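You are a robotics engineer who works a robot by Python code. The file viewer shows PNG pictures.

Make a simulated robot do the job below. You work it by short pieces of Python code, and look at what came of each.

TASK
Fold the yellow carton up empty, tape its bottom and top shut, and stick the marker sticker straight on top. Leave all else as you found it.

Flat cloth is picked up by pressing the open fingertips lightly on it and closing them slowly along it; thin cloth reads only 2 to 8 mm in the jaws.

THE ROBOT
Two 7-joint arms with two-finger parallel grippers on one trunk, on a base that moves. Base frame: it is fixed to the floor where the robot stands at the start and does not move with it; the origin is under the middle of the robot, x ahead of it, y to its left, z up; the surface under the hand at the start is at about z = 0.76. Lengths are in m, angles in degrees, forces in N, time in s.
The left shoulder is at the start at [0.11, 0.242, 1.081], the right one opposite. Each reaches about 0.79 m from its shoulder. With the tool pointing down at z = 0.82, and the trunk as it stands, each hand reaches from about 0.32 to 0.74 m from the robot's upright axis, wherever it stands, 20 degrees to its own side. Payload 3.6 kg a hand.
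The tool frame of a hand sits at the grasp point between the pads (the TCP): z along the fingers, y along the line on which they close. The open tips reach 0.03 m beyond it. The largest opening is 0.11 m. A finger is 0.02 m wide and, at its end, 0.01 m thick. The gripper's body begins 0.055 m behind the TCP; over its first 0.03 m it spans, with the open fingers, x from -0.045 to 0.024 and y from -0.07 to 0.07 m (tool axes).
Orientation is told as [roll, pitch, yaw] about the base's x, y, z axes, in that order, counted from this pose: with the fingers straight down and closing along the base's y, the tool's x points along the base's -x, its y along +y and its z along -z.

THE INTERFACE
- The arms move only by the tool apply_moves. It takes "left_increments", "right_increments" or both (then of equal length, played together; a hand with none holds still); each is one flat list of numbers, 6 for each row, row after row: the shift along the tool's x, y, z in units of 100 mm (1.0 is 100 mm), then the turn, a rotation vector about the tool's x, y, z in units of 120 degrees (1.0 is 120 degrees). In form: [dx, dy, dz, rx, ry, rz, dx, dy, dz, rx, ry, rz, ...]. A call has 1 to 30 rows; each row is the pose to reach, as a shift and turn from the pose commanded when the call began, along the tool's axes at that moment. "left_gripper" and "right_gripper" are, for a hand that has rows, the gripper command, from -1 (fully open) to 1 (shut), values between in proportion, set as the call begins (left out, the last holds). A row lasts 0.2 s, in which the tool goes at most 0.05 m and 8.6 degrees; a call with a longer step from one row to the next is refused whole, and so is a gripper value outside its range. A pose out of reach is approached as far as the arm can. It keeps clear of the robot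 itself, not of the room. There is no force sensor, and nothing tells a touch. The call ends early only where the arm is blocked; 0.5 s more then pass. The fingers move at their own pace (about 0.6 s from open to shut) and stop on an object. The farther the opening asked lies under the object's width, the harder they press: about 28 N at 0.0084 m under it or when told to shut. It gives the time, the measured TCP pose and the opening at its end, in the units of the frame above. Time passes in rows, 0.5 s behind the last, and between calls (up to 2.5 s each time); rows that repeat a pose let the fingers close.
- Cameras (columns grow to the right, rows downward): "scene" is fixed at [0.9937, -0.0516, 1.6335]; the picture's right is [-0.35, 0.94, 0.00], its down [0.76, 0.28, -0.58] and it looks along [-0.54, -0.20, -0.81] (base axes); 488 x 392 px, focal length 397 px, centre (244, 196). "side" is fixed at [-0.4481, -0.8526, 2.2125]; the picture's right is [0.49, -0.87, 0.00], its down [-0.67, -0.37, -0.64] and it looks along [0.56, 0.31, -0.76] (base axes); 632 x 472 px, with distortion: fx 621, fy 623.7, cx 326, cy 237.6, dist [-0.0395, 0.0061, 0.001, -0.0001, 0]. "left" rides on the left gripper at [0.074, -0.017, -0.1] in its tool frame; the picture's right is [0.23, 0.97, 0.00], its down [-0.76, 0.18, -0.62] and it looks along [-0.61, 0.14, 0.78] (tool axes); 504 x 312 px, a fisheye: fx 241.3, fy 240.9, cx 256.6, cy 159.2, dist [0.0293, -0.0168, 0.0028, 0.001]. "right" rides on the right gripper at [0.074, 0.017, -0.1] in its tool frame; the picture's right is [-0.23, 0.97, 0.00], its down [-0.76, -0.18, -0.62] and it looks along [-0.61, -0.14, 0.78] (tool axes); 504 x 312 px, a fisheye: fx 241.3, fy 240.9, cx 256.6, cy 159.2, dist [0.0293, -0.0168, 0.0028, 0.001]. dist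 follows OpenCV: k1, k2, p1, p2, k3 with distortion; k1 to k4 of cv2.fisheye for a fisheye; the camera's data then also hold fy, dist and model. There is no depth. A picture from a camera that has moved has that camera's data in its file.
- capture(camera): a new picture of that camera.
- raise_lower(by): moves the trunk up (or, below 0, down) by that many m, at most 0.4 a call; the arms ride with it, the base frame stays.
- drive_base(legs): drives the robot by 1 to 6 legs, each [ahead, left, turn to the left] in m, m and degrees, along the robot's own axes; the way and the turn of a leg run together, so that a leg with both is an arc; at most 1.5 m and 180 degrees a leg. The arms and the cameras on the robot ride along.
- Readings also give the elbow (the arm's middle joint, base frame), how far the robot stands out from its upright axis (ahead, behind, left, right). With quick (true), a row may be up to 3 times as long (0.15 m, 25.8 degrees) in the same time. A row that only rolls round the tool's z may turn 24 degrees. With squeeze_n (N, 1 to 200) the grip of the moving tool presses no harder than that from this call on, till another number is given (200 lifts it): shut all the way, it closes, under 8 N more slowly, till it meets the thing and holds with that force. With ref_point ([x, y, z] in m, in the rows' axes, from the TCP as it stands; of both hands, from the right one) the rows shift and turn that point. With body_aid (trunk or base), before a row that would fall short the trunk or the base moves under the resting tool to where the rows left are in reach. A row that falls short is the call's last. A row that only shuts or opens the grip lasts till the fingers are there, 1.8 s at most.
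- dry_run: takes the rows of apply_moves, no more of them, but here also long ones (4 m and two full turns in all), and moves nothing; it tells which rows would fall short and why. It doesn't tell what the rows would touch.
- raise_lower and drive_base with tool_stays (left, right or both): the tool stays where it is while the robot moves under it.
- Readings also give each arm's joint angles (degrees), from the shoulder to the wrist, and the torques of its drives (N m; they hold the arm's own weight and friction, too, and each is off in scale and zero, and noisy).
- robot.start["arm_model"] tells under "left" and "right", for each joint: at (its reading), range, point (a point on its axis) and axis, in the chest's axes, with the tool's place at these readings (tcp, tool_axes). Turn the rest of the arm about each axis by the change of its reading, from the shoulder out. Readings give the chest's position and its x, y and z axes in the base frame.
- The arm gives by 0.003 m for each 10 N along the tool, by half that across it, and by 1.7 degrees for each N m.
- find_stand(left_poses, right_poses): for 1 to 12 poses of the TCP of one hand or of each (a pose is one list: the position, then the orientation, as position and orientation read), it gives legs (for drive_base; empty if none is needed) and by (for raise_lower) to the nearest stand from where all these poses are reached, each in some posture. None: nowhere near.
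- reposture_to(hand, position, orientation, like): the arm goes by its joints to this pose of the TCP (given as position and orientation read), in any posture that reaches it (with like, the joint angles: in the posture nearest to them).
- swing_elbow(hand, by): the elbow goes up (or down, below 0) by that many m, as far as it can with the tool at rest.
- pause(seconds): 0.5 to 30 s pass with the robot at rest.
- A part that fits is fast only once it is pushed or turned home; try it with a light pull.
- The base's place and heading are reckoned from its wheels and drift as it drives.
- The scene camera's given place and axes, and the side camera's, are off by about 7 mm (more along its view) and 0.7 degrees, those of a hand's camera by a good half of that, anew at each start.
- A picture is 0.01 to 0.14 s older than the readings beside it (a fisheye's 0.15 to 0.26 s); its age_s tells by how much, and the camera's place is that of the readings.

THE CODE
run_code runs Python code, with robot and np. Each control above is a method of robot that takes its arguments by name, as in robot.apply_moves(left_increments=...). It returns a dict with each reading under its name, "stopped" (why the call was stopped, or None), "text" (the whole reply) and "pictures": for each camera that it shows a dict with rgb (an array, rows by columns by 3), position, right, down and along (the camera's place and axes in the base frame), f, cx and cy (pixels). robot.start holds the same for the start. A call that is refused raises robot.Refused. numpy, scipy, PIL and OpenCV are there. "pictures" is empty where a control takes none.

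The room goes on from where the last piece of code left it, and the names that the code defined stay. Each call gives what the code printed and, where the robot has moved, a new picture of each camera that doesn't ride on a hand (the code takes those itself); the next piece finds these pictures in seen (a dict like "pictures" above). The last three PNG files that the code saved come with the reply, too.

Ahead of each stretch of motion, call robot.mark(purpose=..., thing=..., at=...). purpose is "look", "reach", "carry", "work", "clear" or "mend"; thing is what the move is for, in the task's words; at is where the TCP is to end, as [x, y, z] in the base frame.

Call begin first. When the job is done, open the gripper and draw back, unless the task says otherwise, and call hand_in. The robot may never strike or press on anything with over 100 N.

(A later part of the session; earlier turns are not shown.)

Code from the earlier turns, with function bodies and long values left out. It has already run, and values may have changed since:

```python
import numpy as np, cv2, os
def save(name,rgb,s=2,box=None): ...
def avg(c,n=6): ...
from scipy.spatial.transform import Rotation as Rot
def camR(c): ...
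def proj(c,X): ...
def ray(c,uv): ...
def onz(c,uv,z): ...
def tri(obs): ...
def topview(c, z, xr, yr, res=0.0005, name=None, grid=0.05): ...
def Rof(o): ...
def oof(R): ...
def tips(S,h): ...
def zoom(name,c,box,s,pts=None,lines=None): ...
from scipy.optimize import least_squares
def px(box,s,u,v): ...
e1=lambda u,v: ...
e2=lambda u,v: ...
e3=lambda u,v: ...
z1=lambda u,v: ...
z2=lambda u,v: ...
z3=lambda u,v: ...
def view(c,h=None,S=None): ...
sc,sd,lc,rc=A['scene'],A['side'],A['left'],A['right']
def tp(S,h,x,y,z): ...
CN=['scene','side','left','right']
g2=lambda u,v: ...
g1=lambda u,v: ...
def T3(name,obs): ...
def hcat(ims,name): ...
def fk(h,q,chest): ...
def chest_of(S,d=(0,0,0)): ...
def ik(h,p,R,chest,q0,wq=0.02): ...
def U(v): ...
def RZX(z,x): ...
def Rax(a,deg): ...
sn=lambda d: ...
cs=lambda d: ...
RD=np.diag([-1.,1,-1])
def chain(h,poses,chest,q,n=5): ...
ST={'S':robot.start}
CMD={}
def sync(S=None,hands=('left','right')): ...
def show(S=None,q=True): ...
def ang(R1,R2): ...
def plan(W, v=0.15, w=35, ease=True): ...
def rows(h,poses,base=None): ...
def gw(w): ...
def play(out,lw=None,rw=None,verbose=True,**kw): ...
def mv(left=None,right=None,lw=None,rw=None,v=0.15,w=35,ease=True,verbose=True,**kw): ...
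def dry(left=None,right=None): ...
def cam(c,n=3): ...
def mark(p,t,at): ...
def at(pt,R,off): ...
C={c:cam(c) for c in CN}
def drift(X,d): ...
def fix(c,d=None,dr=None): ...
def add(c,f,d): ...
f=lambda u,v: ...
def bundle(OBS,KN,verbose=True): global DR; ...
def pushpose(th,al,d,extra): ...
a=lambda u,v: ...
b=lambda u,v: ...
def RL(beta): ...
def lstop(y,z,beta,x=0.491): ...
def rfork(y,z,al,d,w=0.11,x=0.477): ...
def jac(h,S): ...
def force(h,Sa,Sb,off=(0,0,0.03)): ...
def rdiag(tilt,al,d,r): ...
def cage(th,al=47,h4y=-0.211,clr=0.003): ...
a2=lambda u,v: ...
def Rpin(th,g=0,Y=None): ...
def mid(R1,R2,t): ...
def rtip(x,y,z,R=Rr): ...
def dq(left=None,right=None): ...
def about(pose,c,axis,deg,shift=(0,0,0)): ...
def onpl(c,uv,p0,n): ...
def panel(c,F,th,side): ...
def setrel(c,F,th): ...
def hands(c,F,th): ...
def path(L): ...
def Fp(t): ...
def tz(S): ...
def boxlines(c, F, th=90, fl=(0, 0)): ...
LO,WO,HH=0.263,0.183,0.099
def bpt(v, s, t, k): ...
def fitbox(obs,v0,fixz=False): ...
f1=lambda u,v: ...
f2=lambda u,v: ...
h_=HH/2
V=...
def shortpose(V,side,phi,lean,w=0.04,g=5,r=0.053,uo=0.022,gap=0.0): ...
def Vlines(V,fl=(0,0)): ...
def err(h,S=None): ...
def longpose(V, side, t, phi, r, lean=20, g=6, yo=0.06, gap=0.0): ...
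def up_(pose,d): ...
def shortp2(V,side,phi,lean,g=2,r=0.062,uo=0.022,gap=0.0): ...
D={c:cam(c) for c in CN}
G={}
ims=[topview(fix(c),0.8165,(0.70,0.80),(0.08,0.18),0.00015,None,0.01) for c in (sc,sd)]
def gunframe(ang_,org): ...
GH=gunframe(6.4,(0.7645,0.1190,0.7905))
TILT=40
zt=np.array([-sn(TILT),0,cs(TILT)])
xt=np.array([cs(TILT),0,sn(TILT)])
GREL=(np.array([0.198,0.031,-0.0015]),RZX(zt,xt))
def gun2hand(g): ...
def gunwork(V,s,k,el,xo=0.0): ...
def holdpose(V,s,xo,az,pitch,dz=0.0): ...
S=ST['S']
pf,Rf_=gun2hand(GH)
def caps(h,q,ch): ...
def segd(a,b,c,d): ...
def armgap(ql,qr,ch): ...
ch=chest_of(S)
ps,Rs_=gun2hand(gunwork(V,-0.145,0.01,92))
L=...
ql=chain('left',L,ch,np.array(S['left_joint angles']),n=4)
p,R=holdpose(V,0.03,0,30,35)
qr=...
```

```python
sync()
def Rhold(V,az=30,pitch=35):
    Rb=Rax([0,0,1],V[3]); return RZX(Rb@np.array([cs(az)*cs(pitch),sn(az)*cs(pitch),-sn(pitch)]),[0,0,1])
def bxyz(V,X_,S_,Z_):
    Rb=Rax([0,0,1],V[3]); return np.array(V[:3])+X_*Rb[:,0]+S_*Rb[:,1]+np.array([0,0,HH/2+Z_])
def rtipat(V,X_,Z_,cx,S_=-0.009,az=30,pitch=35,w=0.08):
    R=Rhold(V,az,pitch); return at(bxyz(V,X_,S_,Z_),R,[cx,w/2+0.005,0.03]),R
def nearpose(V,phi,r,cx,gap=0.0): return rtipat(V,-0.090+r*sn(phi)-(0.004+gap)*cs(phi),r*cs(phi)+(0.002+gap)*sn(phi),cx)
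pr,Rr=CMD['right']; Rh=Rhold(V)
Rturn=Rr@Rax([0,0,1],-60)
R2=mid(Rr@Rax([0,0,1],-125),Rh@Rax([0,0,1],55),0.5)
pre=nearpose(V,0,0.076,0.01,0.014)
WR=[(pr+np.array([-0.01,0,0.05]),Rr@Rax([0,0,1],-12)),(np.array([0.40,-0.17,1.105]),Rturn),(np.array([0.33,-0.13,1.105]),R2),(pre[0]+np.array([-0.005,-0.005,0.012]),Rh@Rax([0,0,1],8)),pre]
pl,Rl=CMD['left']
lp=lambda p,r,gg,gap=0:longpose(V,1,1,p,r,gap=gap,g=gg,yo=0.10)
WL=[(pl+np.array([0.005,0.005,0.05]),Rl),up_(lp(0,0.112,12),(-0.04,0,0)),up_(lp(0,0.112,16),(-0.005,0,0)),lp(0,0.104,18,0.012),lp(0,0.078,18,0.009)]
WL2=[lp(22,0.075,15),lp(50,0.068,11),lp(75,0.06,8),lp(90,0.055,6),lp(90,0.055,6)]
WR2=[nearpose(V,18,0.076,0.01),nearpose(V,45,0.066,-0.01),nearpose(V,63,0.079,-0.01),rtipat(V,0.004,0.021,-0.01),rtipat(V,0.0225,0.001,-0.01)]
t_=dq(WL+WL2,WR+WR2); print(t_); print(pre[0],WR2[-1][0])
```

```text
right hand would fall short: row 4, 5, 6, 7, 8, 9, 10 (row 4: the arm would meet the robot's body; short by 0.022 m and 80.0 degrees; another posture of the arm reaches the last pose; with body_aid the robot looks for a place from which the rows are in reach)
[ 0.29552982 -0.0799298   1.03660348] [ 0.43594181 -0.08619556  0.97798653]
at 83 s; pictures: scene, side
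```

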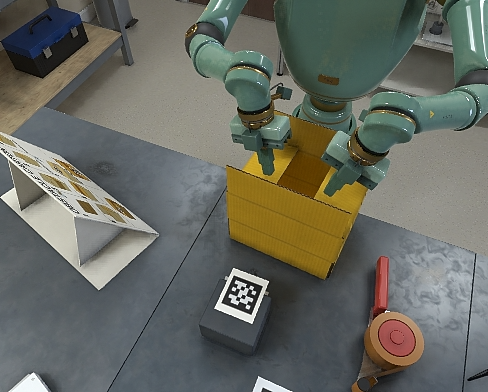

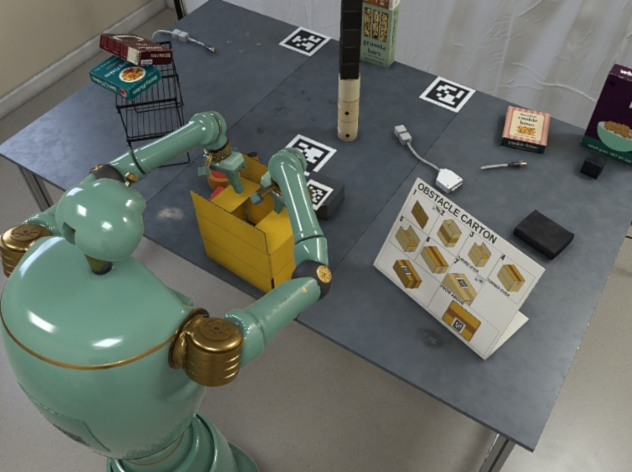

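```python
def rollpath(R0,R1,ts,sign,tz=None):
    # tilt by the shortest way, roll about the tool's z in the given sense
    z0,z1=R0[:,2],R1[:,2]; ax=np.cross(z0,z1); an=np.degrees(np.arctan2(np.linalg.norm(ax),z0@z1))
    Rt=Rax(ax,an)@R0 if an>1e-3 else R0; M=Rt.T@R1; ro=np.degrees(np.arctan2(M[1,0],M[0,0]))
    if sign*ro<0: ro+=sign*360
    tz=ts if tz is None else tz
    return [(Rax(ax,an*u) if an>1e-3 else np.eye(3))@R0@Rax([0,0,1],ro*t) for t,u in zip(ts,tz)]
Rs=rollpath(Rr,Rh,[0.08,0.38,0.68,0.93,1],-1,[0.02,0.25,0.6,0.92,1])
WR=list(zip([pr+np.array([-0.01,0,0.05]),np.array([0.40,-0.165,1.105]),np.array([0.335,-0.125,1.105]),pre[0]+np.array([-0.002,-0.005,0.025]),pre[0]],Rs))
t_=dq(WL+WL2,WR+WR2); print(t_)
chain('right',[(str(i),p,R) for i,(p,R) in enumerate(WR+WR2)],chest_of(ST['S']),np.array(ST['S']['right_joint angles']),n=3)
```

```text
right hand would fall short: row 4, 5, 6, 7, 8, 9, 10 (row 4: joint 7 at its end (1 is at the shoulder); short by 0.026 m and 107.0 degrees; another posture of the arm reaches the last pose; with body_aid the robot looks for a place from which the rows are in reach)
right 0 [  79.   12.  -49.   77.  110. -127.   88.] 0.0 0.0 elbow [ 0.25 -0.42  1.12]
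right 1 [  74.   12.  -44.   99.  110. -137.   42.] 0.0 0.0 elbow [ 0.24 -0.42  1.1 ]
right 2 [  65.    6.  -46.  120.   96. -146.   -7.] 0.0 0.0 elbow [ 0.22 -0.39  1.05]
right 3 [  64.    9.  -68.  129.   65. -131.  -56.] 0.0 0.0 elbow [ 0.21 -0.4   1.04]
right 4 [  67.   11.  -77.  128.   55. -122.  -70.] 0.0 0.0 elbow [ 0.22 -0.41  1.05]
right 5 [  69.   14.  -77.  122.   52. -111.  -77.] 0.0 0.0 elbow [ 0.22 -0.42  1.06]
right 6 [  71.   14.  -77.  116.   49. -101.  -83.] 0.0 0.0 elbow [ 0.23 -0.43  1.07]
right 7 [ 71.  15. -77. 111.  46. -94. -87.] 0.0 0.0 elbow [ 0.23 -0.43  1.07]
right 8 [ 71.  16. -78. 105.  43. -86. -91.] 0.0 0.0 elbow [ 0.23 -0.43  1.07]
right 9 [ 71.  15. -79. 100.  40. -80. -94.] 0.0 0.0 elbow [ 0.23 -0.43  1.06]
at 83 s; pictures: scene, side
```

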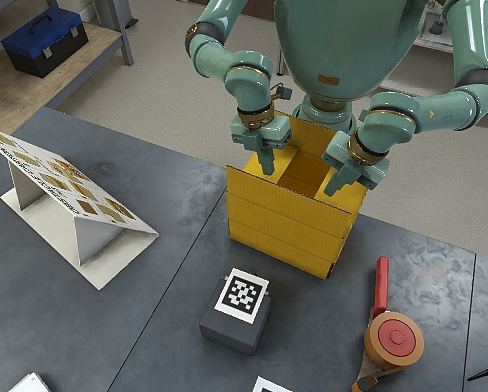

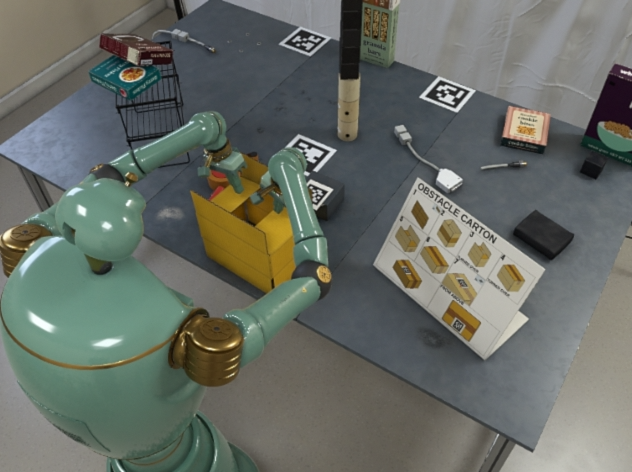

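```python
def rows(h,poses,base=None):
    p0,R0=base or CMD[h]; o=[]; prev=np.zeros(3)
    for p,R in poses:
        rv=np.degrees(Rot.from_matrix(R0.T@R).as_rotvec()); n=np.linalg.norm(rv)
        if n>1e-6:
            alt=rv*(n-360)/n
            if np.linalg.norm(alt-prev)<np.linalg.norm(rv-prev): rv=alt
        prev=rv
        o+=list(R0.T@(np.array(p)-p0)/0.1)+list(rv/120)
    return [float(x) for x in o]
t_=dq(WL+WL2,WR+WR2); print(t_)
```

```text
every row is in reach
at 83 s; pictures: scene, side
```

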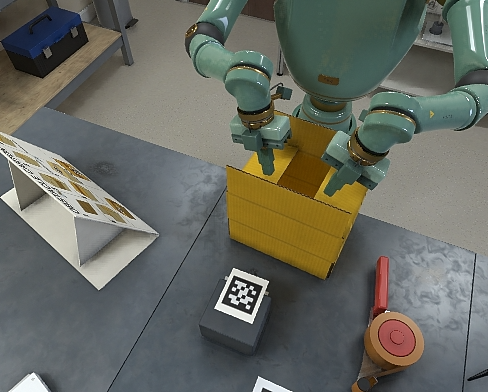

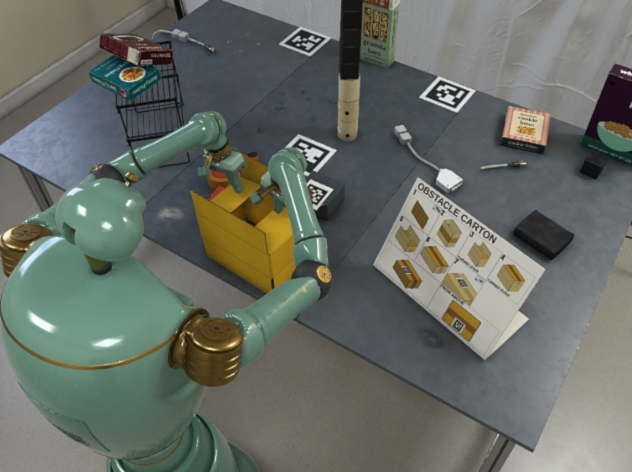

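```python
WR[2]=up_(WR[2],(-0.005,0,0.008)); WR[3]=up_(WR[3],(-0.003,0,0.004))
out=plan({'left':WL,'right':WR},0.12,38)
Rb=Rax([0,0,1],V[3]); o_=bxyz(V,-0.09,0,0.09)
m=[]
for p,R in out['right']:
    for sy in (-1,1):
        for sx in (-1,1):
            q_=Rb.T@(p+R@np.array([sx*0.01,sy*0.05,0.03])-o_); m.append(np.hypot(q_[0],max(q_[2],0)))
print('least gap to near flap',min(m),len(out['right']))
if min(m)>0.006:
    mark('reach','yellow carton',WR[-1][0])
    play(out,rw=0.08)
    D={c:cam(c) for c in CN}
    zoom('z1.png',fix(D['scene']),(200,60,400,300),5,None,Vlines(V,(0,0.09)))
    hcat([zoom(None,fix(D['left']),(0,0,504,312),1.6),zoom(None,fix(D['right']),(0,0,504,312),1.6)],'z2.png')
    zoom('z3.png',fix(D['side']),(170,120,340,310),6,None,Vlines(V,(0,0.09)))
```

```text
least gap to near flap 0.015500000000000019 31
t 90.1 stopped: None
  left [ 0.5602 -0.0144  1.0633] [-20.8, -16.6, 1.3] w 0.0001 err mm [ 0.1 -0.6  1.3] deg [ 0.1  0.3 -0.1]
     q [85.6, 13.5, -50.6, 51.1, 98.8, -102.1, 58.4] tau [17.99, 0.53, 4.53, 3.32, 0.29, 0.24, 0.03] elbow [0.2488, 0.1577, 1.1533]
  right [ 0.2944 -0.0812  1.0364] [0.0, 55.2, -154.8] w 0.0802 err mm [-1.1 -1.3 -0.2] deg [ 0.1 -0.2  0.1]
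     q [68.9, 12.1, -79.1, 128.3, 55.0, -120.3, -68.4] tau [11.72, -1.83, 6.22, 2.37, -0.76, -0.22, 0.05] elbow [0.2219, -0.4144, 1.056]
at 90 s; pictures: scene, side, z1.png, z2.png, z3.png
```

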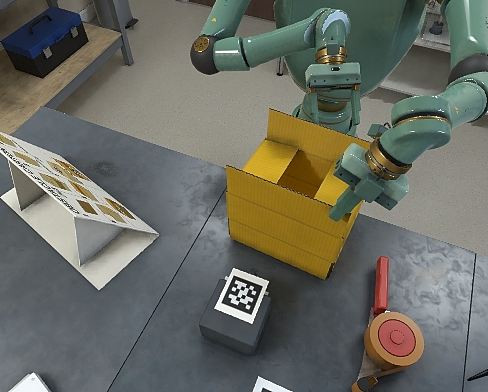

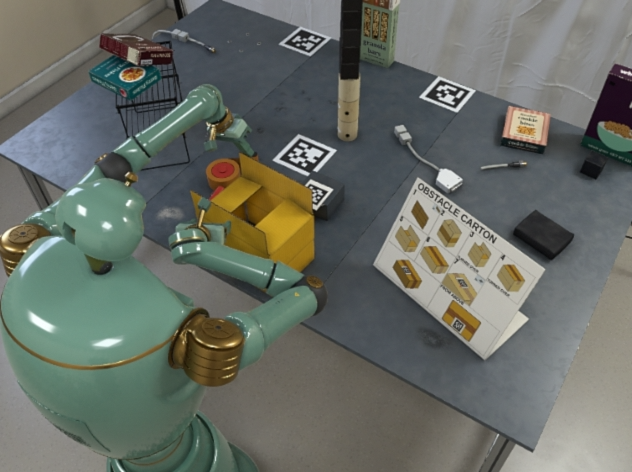

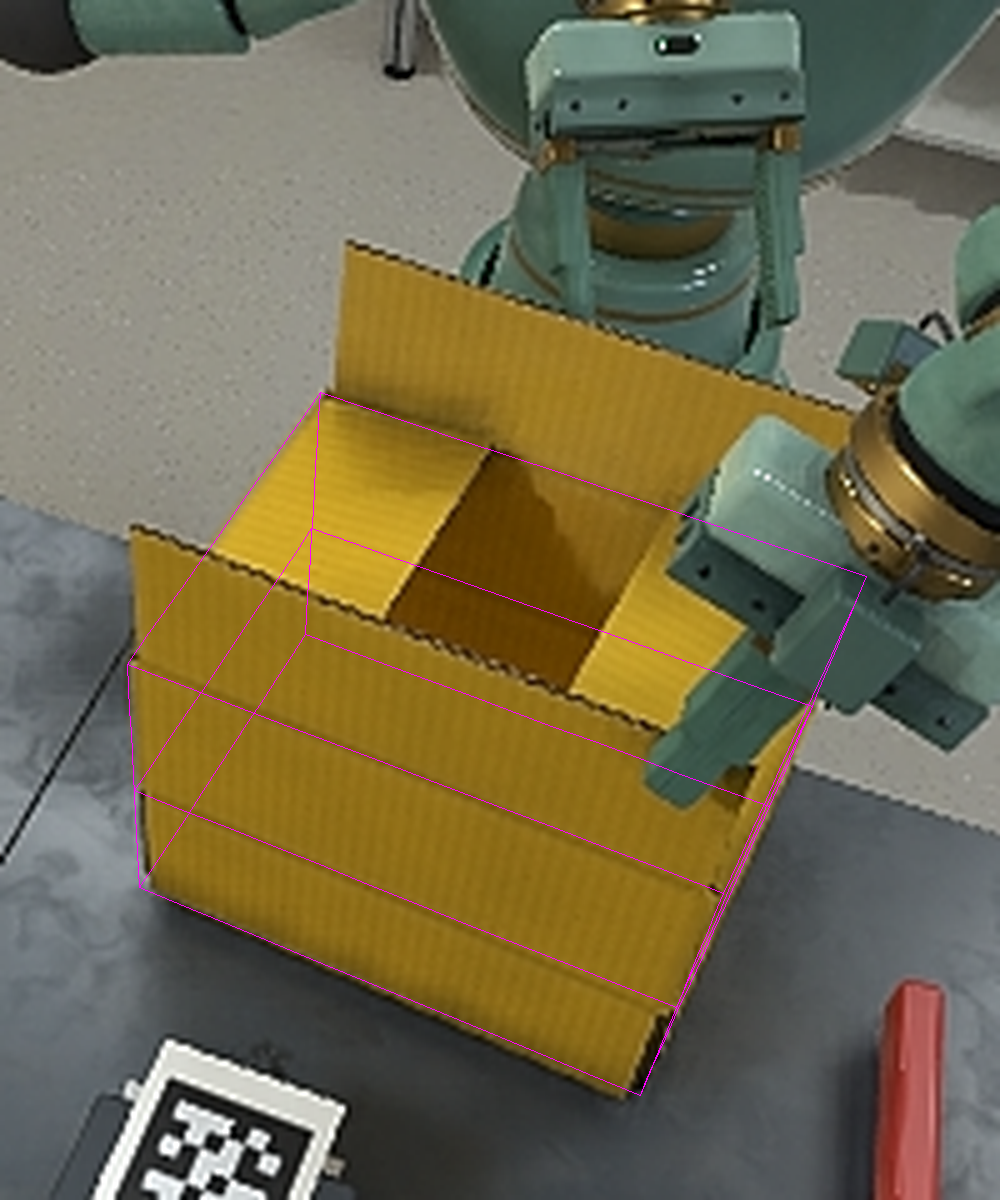

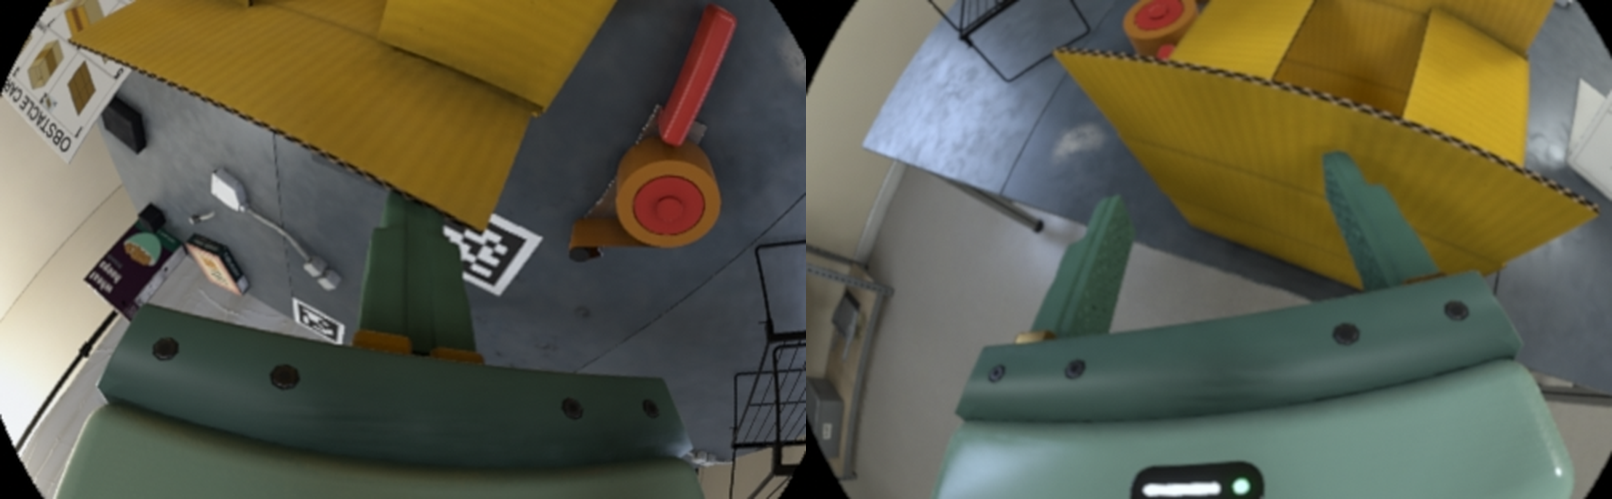

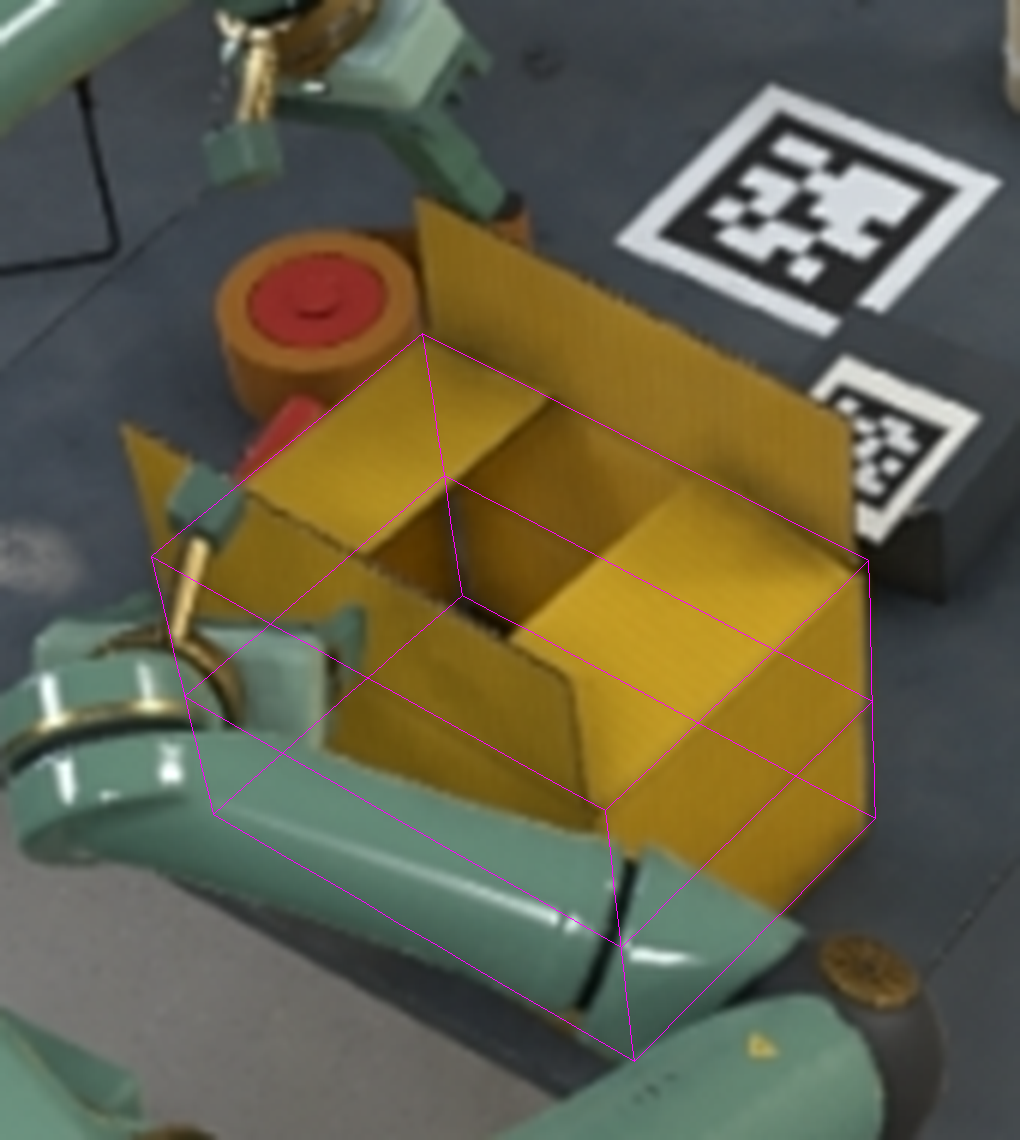

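```python
mark('work','yellow carton',WR2[2][0])
mv(WL2[:3],WR2[:3],v=0.06,w=22)
D={c:cam(c) for c in CN}
def look(V,fl=(0,0.09)):
    global D
    D={c:cam(c) for c in CN}
    zoom('z1.png',fix(D['scene']),(190,70,400,310),5,None,Vlines(V,fl))
    hcat([zoom(None,fix(D['left']),(0,0,504,312),1.6),zoom(None,fix(D['right']),(0,0,504,312),1.6)],'z2.png')
    zoom('z3.png',fix(D['side']),(170,120,340,310),6,None,Vlines(V,fl))
look(V)
```

```text
STOPPED time: 91.8
left_position: [0.5224, 0.005, 1.0561]
left_orientation: [-19.2, -14.8, 1.6]
left_width: 0.0001
left_joint angles: [81.8, 21.4, -51.9, 67.0, 103.4, -107.9, 69.4]
left_joint torques: [15.39, -2.33, 4.6, 3.79, 1.4, 0.37, 0.04]
left_elbow: [0.2332, 0.1986, 1.1377]
right_position: [0.3381, -0.0888, 1.033]
right_orientation: [1.1, 54.7, -157.3]
right_width: 0.0804
right_joint angles: [71.0, 13.4, -78.0, 121.6, 53.5, -114.1, -72.2]
right_joint torques: [12.85, -2.53, 5.76, 1.41, -0.52, 0.19, 0.0]
right_elbow: [0.2287, -0.4239, 1.0675]
left joints allow a turn about the tool's z of: [240.0, -110.0]
right joints allow a turn about the tool's z of: [140.0, -170.0]
trunk travel left (down, up): [-0.317, 0.446]
robot x, y, heading: [-0.1248, -0.1367, 0.5]
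stands out: [0.676, 0.318, 0.413, 0.353]
chest position: [-0.0741, -0.1382, 1.2023]
chest axes: [[0.991, 0.0086, -0.1338], [-0.0087, 1.0, 0.0003], [0.1338, 0.0009, 0.991]]
stopped in row 7 (left hand): the arm was blocked; the commanded pose is now the measured one
at 92 s; pictures: scene, side, z1.png, z2.png, z3.png
```

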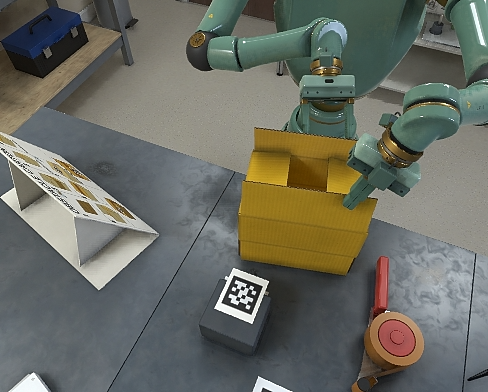

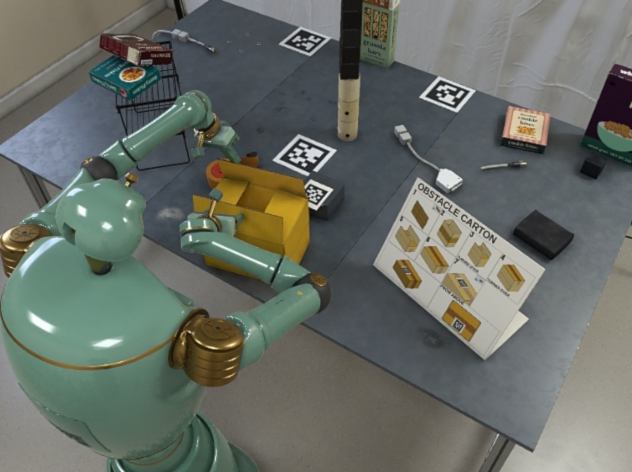

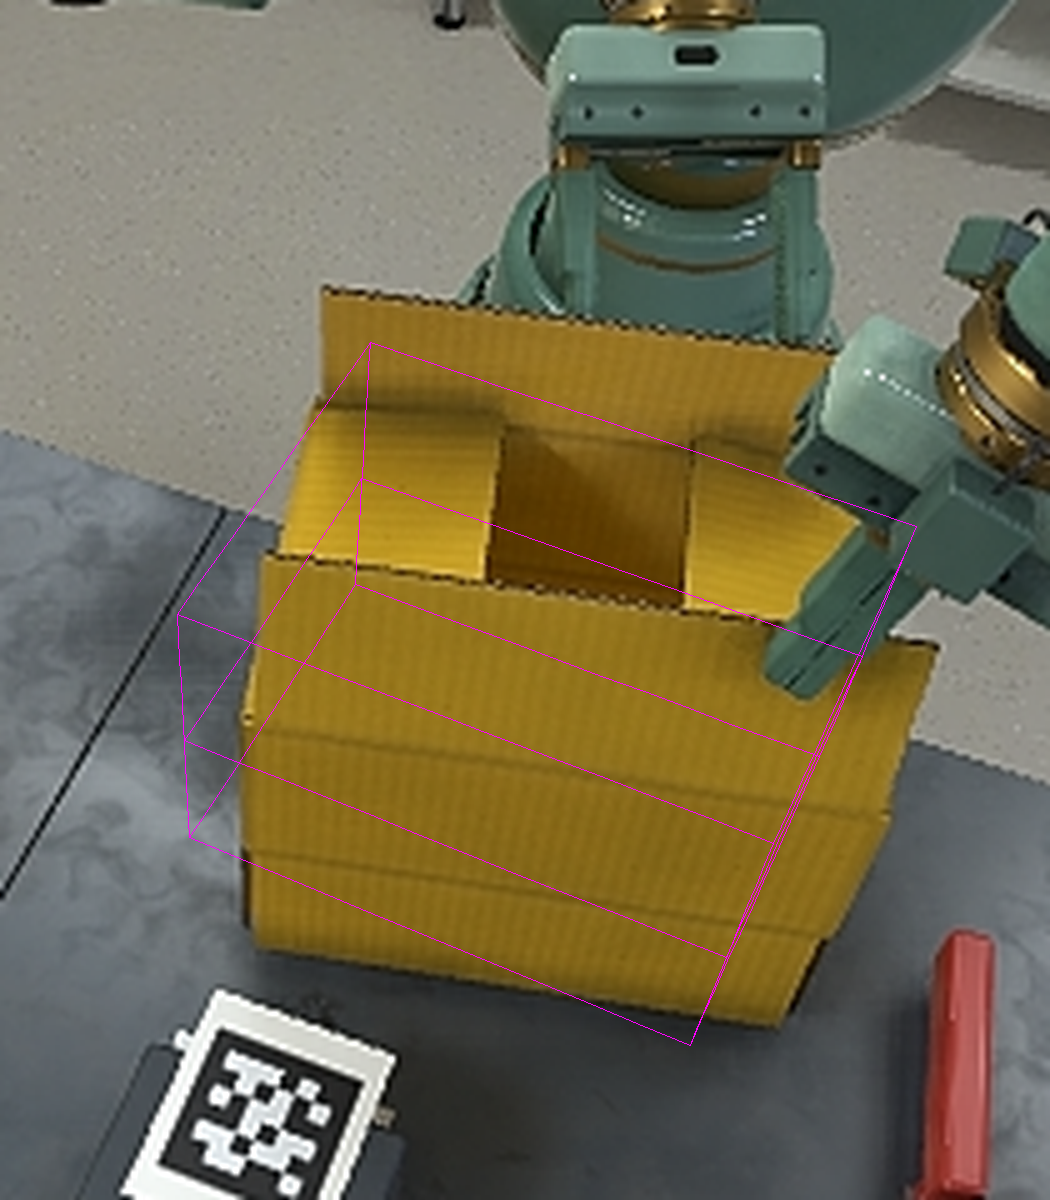

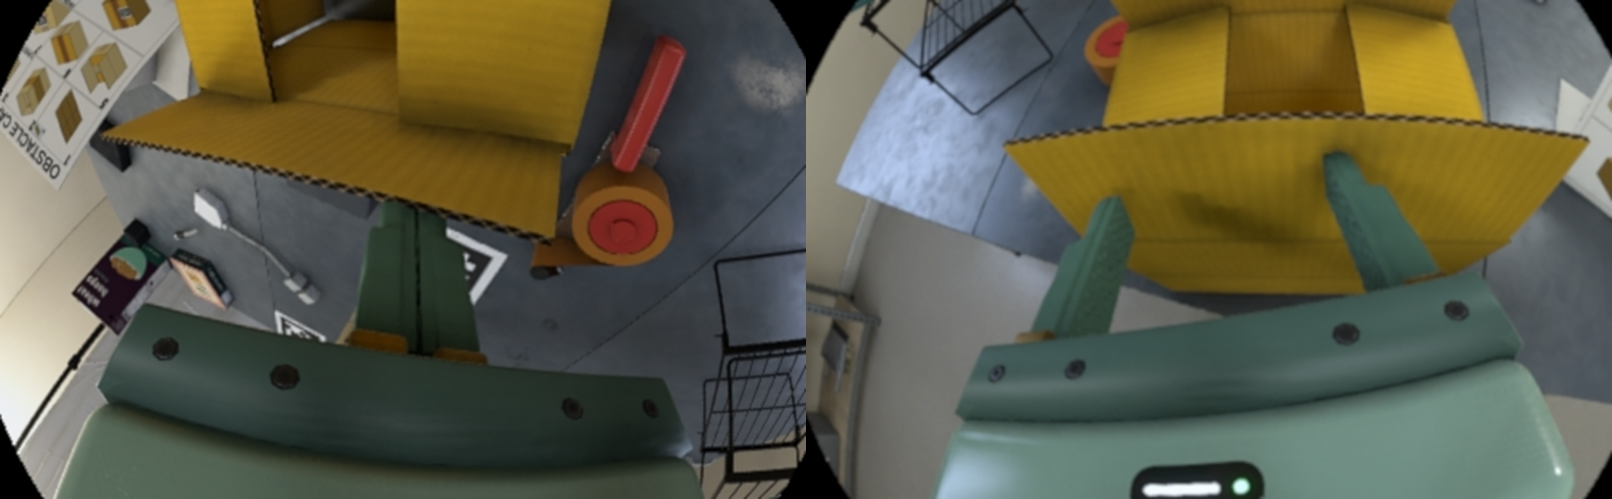

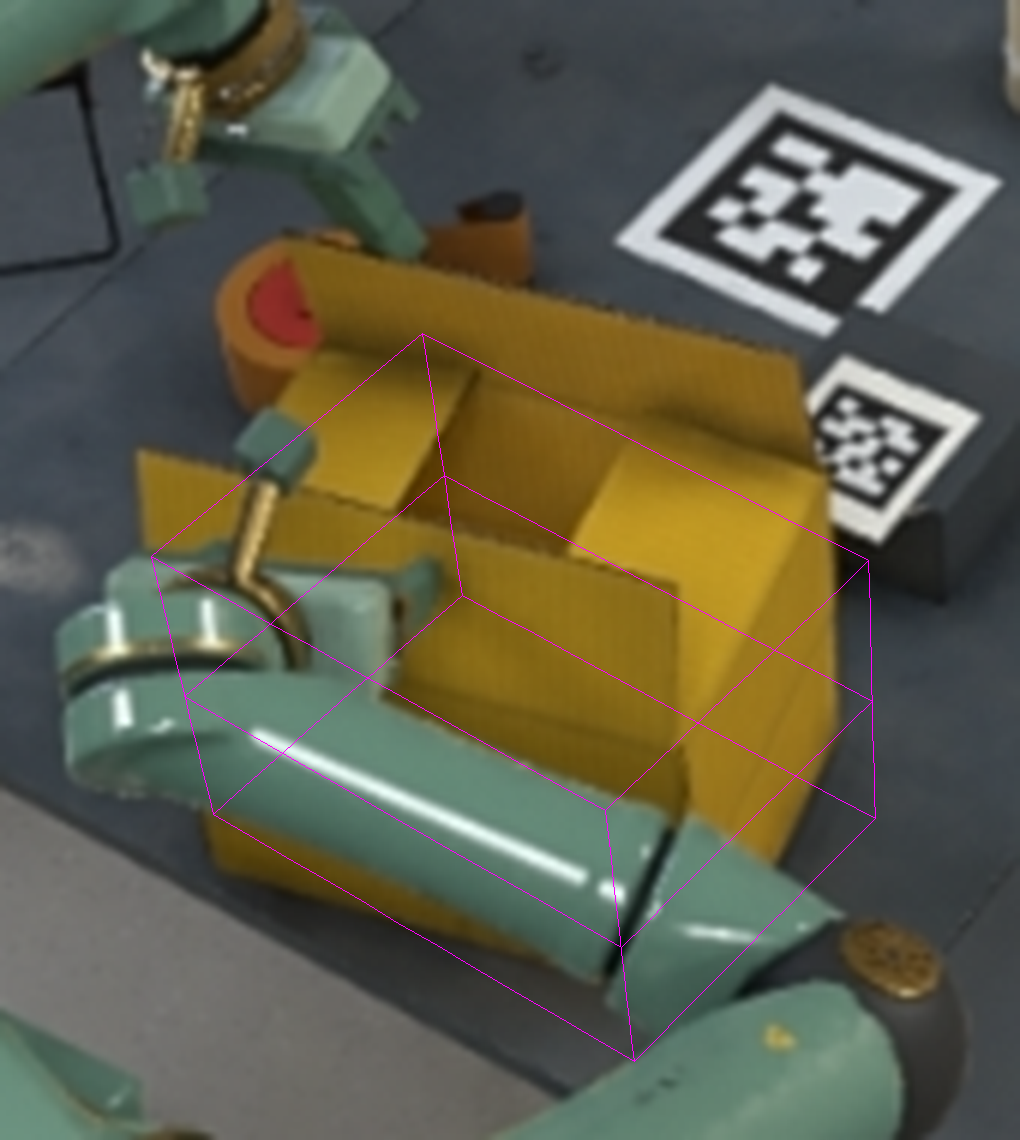

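```python
f3=lambda u,v:px((190,70),5,u,v)
def bpt6(v,s,t,k):
    R=Rax([0,0,1],v[3])@Rax([1,0,0],v[5])@Rax([0,1,0],v[6]); e_=R[:,1]; w_=R[:,0]; u=-cs(v[4])*e_+sn(v[4])*w_
    return np.array(v[:3])+s*LO/2*e_+t*WO/2*u+k*R[:,2]
def fit6(obs,v0):
    def res(v): return np.r_[np.concatenate([proj(fix(c),bpt6(v,*m))[0]-u for c,u,m in obs]),(v[4]-v0[4])*0.05,v[5]*0.02,v[6]*0.02]
    s=least_squares(res,v0,x_scale=[.01,.01,.01,1,1,1,1]); print(np.round(s.x,4),np.round(s.fun,1)); return s.x
V6=fit6([(sc,f3(243,722),(-1,1,h_)),(sc,f3(892,818),(1,1,h_)),(sc,f3(241,848),(-1,1,-h_)),(sc,f3(834,938),(1,1,-h_)),(sc,f3(313,400),(-1,-1,h_)),
 (sd,f2(828,476),(-1,1,h_)),(sd,f2(686,750),(-1,-1,h_)),(sd,f2(835,622),(-1,1,-h_))],[0.46,-0.09,0.9,9,88,0,0])
T3('far flap right top',[(sc,f3(265,552)),(sd,f2(797,357))]);T3('far flap left top',[(sc,f3(938,647)),(sd,f2(283,235))])
T3('near flap right top',[(sc,f3(322,288)),(sd,f2(677,585))])
for s_ in (-1,1):
    for t in (-1,1): print(s_,t,np.round(bpt6(V6,s_,t,h_),4))
zoom('z1.png',fix(D['left']),(50,0,400,170),4.5)
zoom('z2.png',fix(D['right']),(120,0,500,190),4)
zoom('z3.png',fix(D['scene']),(230,120,390,230),9)
```

```text
[ 4.57000e-01 -9.40000e-02  8.99900e-01  1.04083e+01  8.98212e+01
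  3.75000e-02  8.18000e-01] [-0.3  0.9 -0.3  0.7  0.6 -0.8 -0.2 -0.8  0.1 -0.2  0.3 -0.5 -0.2  1.2
 -0.2 -1.1  0.1  0.   0. ]
far flap right top [ 0.551  -0.2046  1.0402] [[-0.0, -0.0], [-0.1, -0.0]]
far flap left top [0.5048 0.0434 1.0387] [[0.3, -0.1], [0.2, 0.1]]
near flap right top [ 0.4093 -0.2308  1.0406] [[0.2, -0.0], [0.2, 0.0]]
-1 -1 [ 0.3915 -0.2395  0.9506]
-1 1 [ 0.5715 -0.207   0.948 ]
1 -1 [0.3439 0.0192 0.9508]
1 1 [0.524  0.0517 0.9482]
at 92 s; pictures: z1.png, z2.png, z3.png
```

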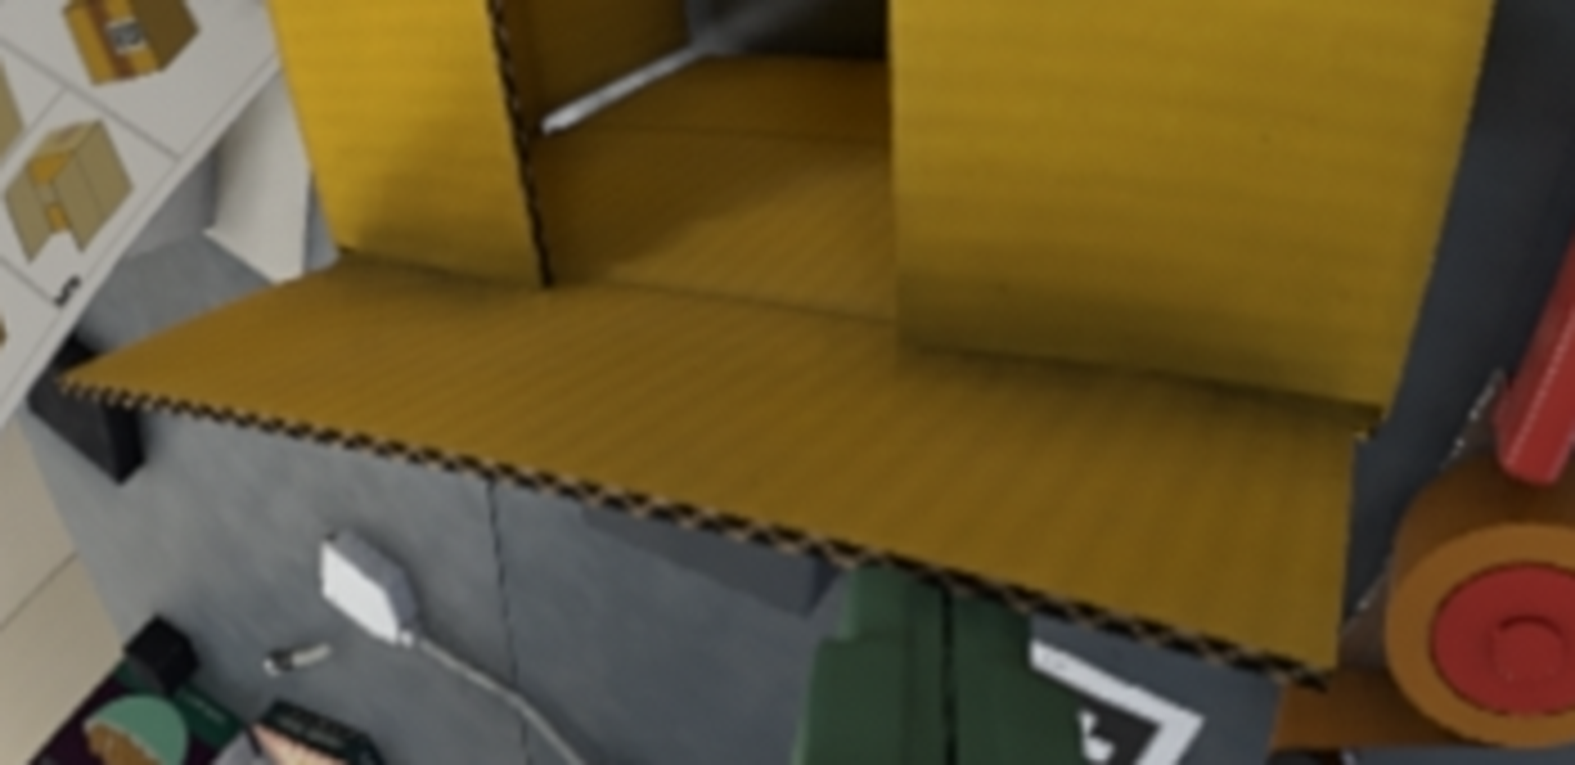

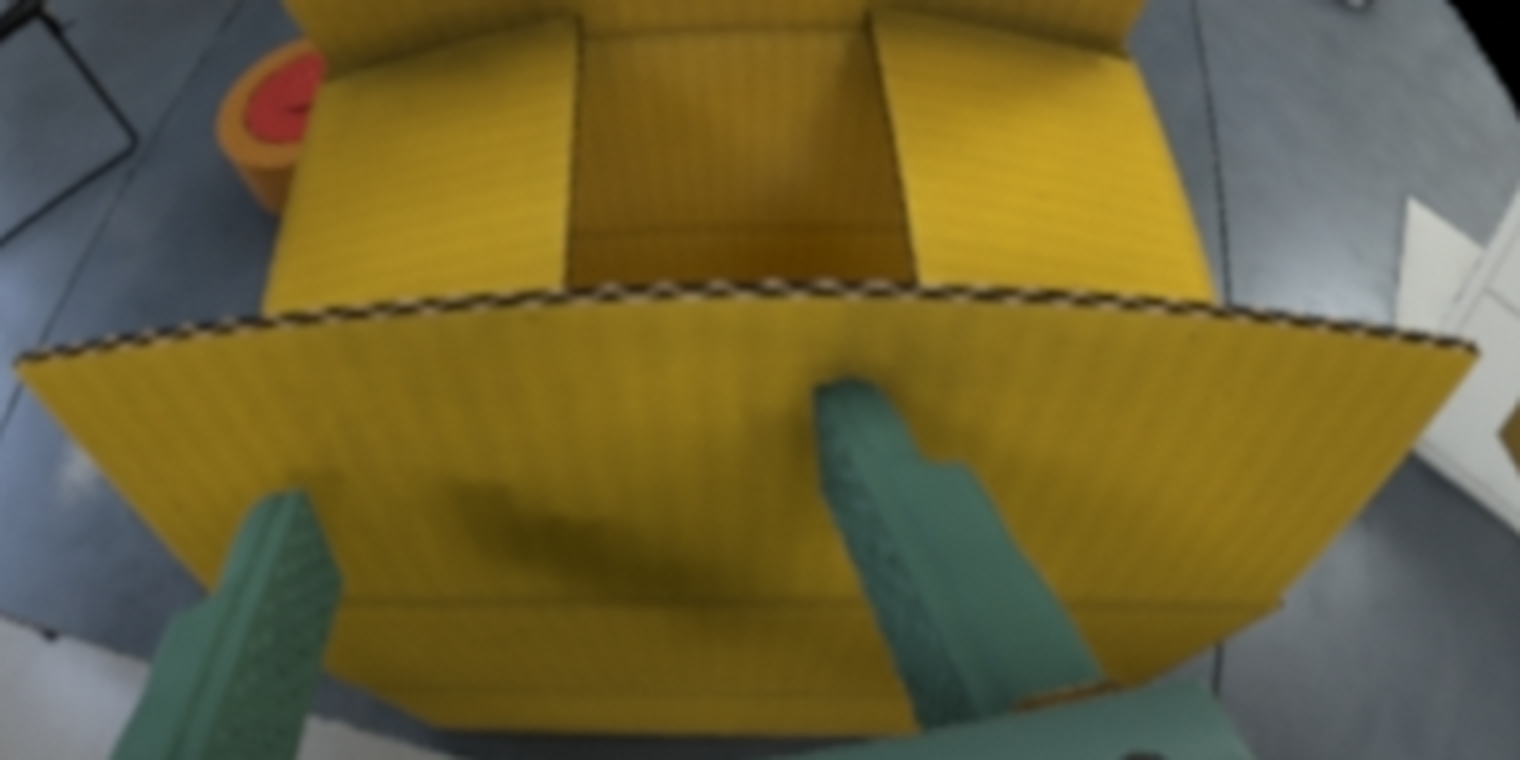

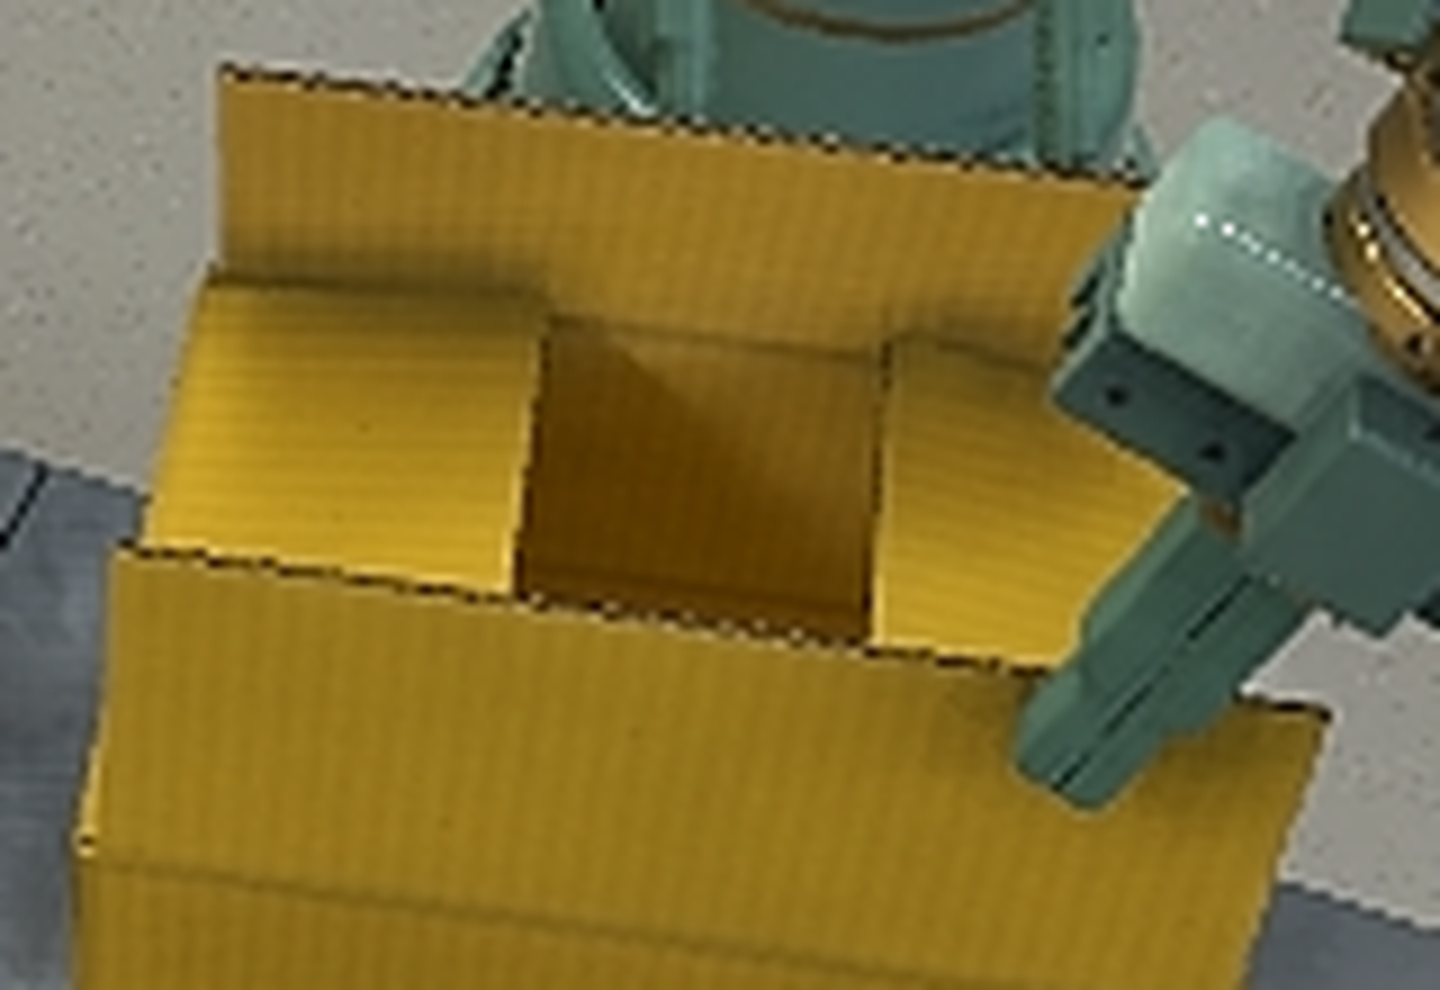

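```python
V=np.array([0.457,-0.094,0.901,10.4,89.8])
def shortp3(V,side,phi,lean,g=0,r=0.062,uo=0.018,gap=0.0,flip=False):
    Rb=Rax([0,0,1],V[3]); up=np.array([0,0,1.])
    hinge=np.array(V[:3])+side*0.130*Rb[:,1]+(-uo if flip else uo)*Rb[:,0]+np.array([0,0,HH/2-0.001])
    inw=-side*Rb[:,1]; d=cs(phi)*up+sn(phi)*inw; no=-cs(phi)*inw+sn(phi)*up
    R=Rb@Rax([1,0,0],-side*lean)@Rax([0,1,0],-g)@RD
    p=at(hinge+r*d+(0.002+gap)*no,R,[0,side*0.008,0.03])
    return p,(R@Rax([0,0,1],180) if flip else R)
pl,Rl=CMD['left']; pr,Rr=CMD['right']
tL=up_(shortp3(V,1,84,15,4),(0,0,0.07)); tR=up_(shortp3(V,-1,84,15,4,flip=True),(0,0,0.07))
WL=[(pl+np.array([0.022,0.004,0.004]),Rl),(pl+np.array([0.028,0.006,0.036]),Rl),(np.array([0.495,0.0,1.092]),mid(Rl,tL[1],.6)),tL]
WR=[(pr+np.array([-0.022,-0.006,0.006]),Rr),(pr+np.array([-0.025,-0.02,0.055]),mid(Rr,tR[1],.25)),(np.array([0.39,-0.14,1.10]),mid(Rr,tR[1],.7)),tR]
t_=dq(WL,WR); print(t_,tL[0],tR[0])
if 'every row' in t_:
    mark('mend','yellow carton',WR[-1][0])
    mv(WL,WR,rw=0.0,v=[0.04,0.08,0.11,0.09],w=35)
    look(V)
```

```text
every row is in reach [ 0.46026832 -0.02368793  1.05894755] [ 0.44961505 -0.16506761  1.05894755]
t 95.6 stopped: None
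  left [ 0.4589 -0.0254  1.0607] [-15.4, -3.8, 10.8] w 0.0001 err mm [-1.4 -1.7  1.8] deg [-0.4 -0.  -0.7]
     q [84.9, 23.2, -60.5, 78.4, 116.7, -117.6, 99.3] tau [16.71, 0.47, 6.51, 1.88, 0.14, 0.18, -0.02] elbow [0.2335, 0.2044, 1.15]
  right [ 0.4517 -0.1612  1.0585] [-15.3, 3.6, -169.4] w 0.0 err mm [ 2.1  3.9 -0.4] deg [0.2 0.3 1.3]
     q [83.3, 8.7, -54.6, 67.8, 116.5, -125.8, -94.5] tau [17.71, -0.46, 5.55, 2.82, 0.08, 0.22, 0.07] elbow [0.2541, -0.4, 1.1416]
at 96 s; pictures: scene, side, z1.png, z2.png, z3.png
```

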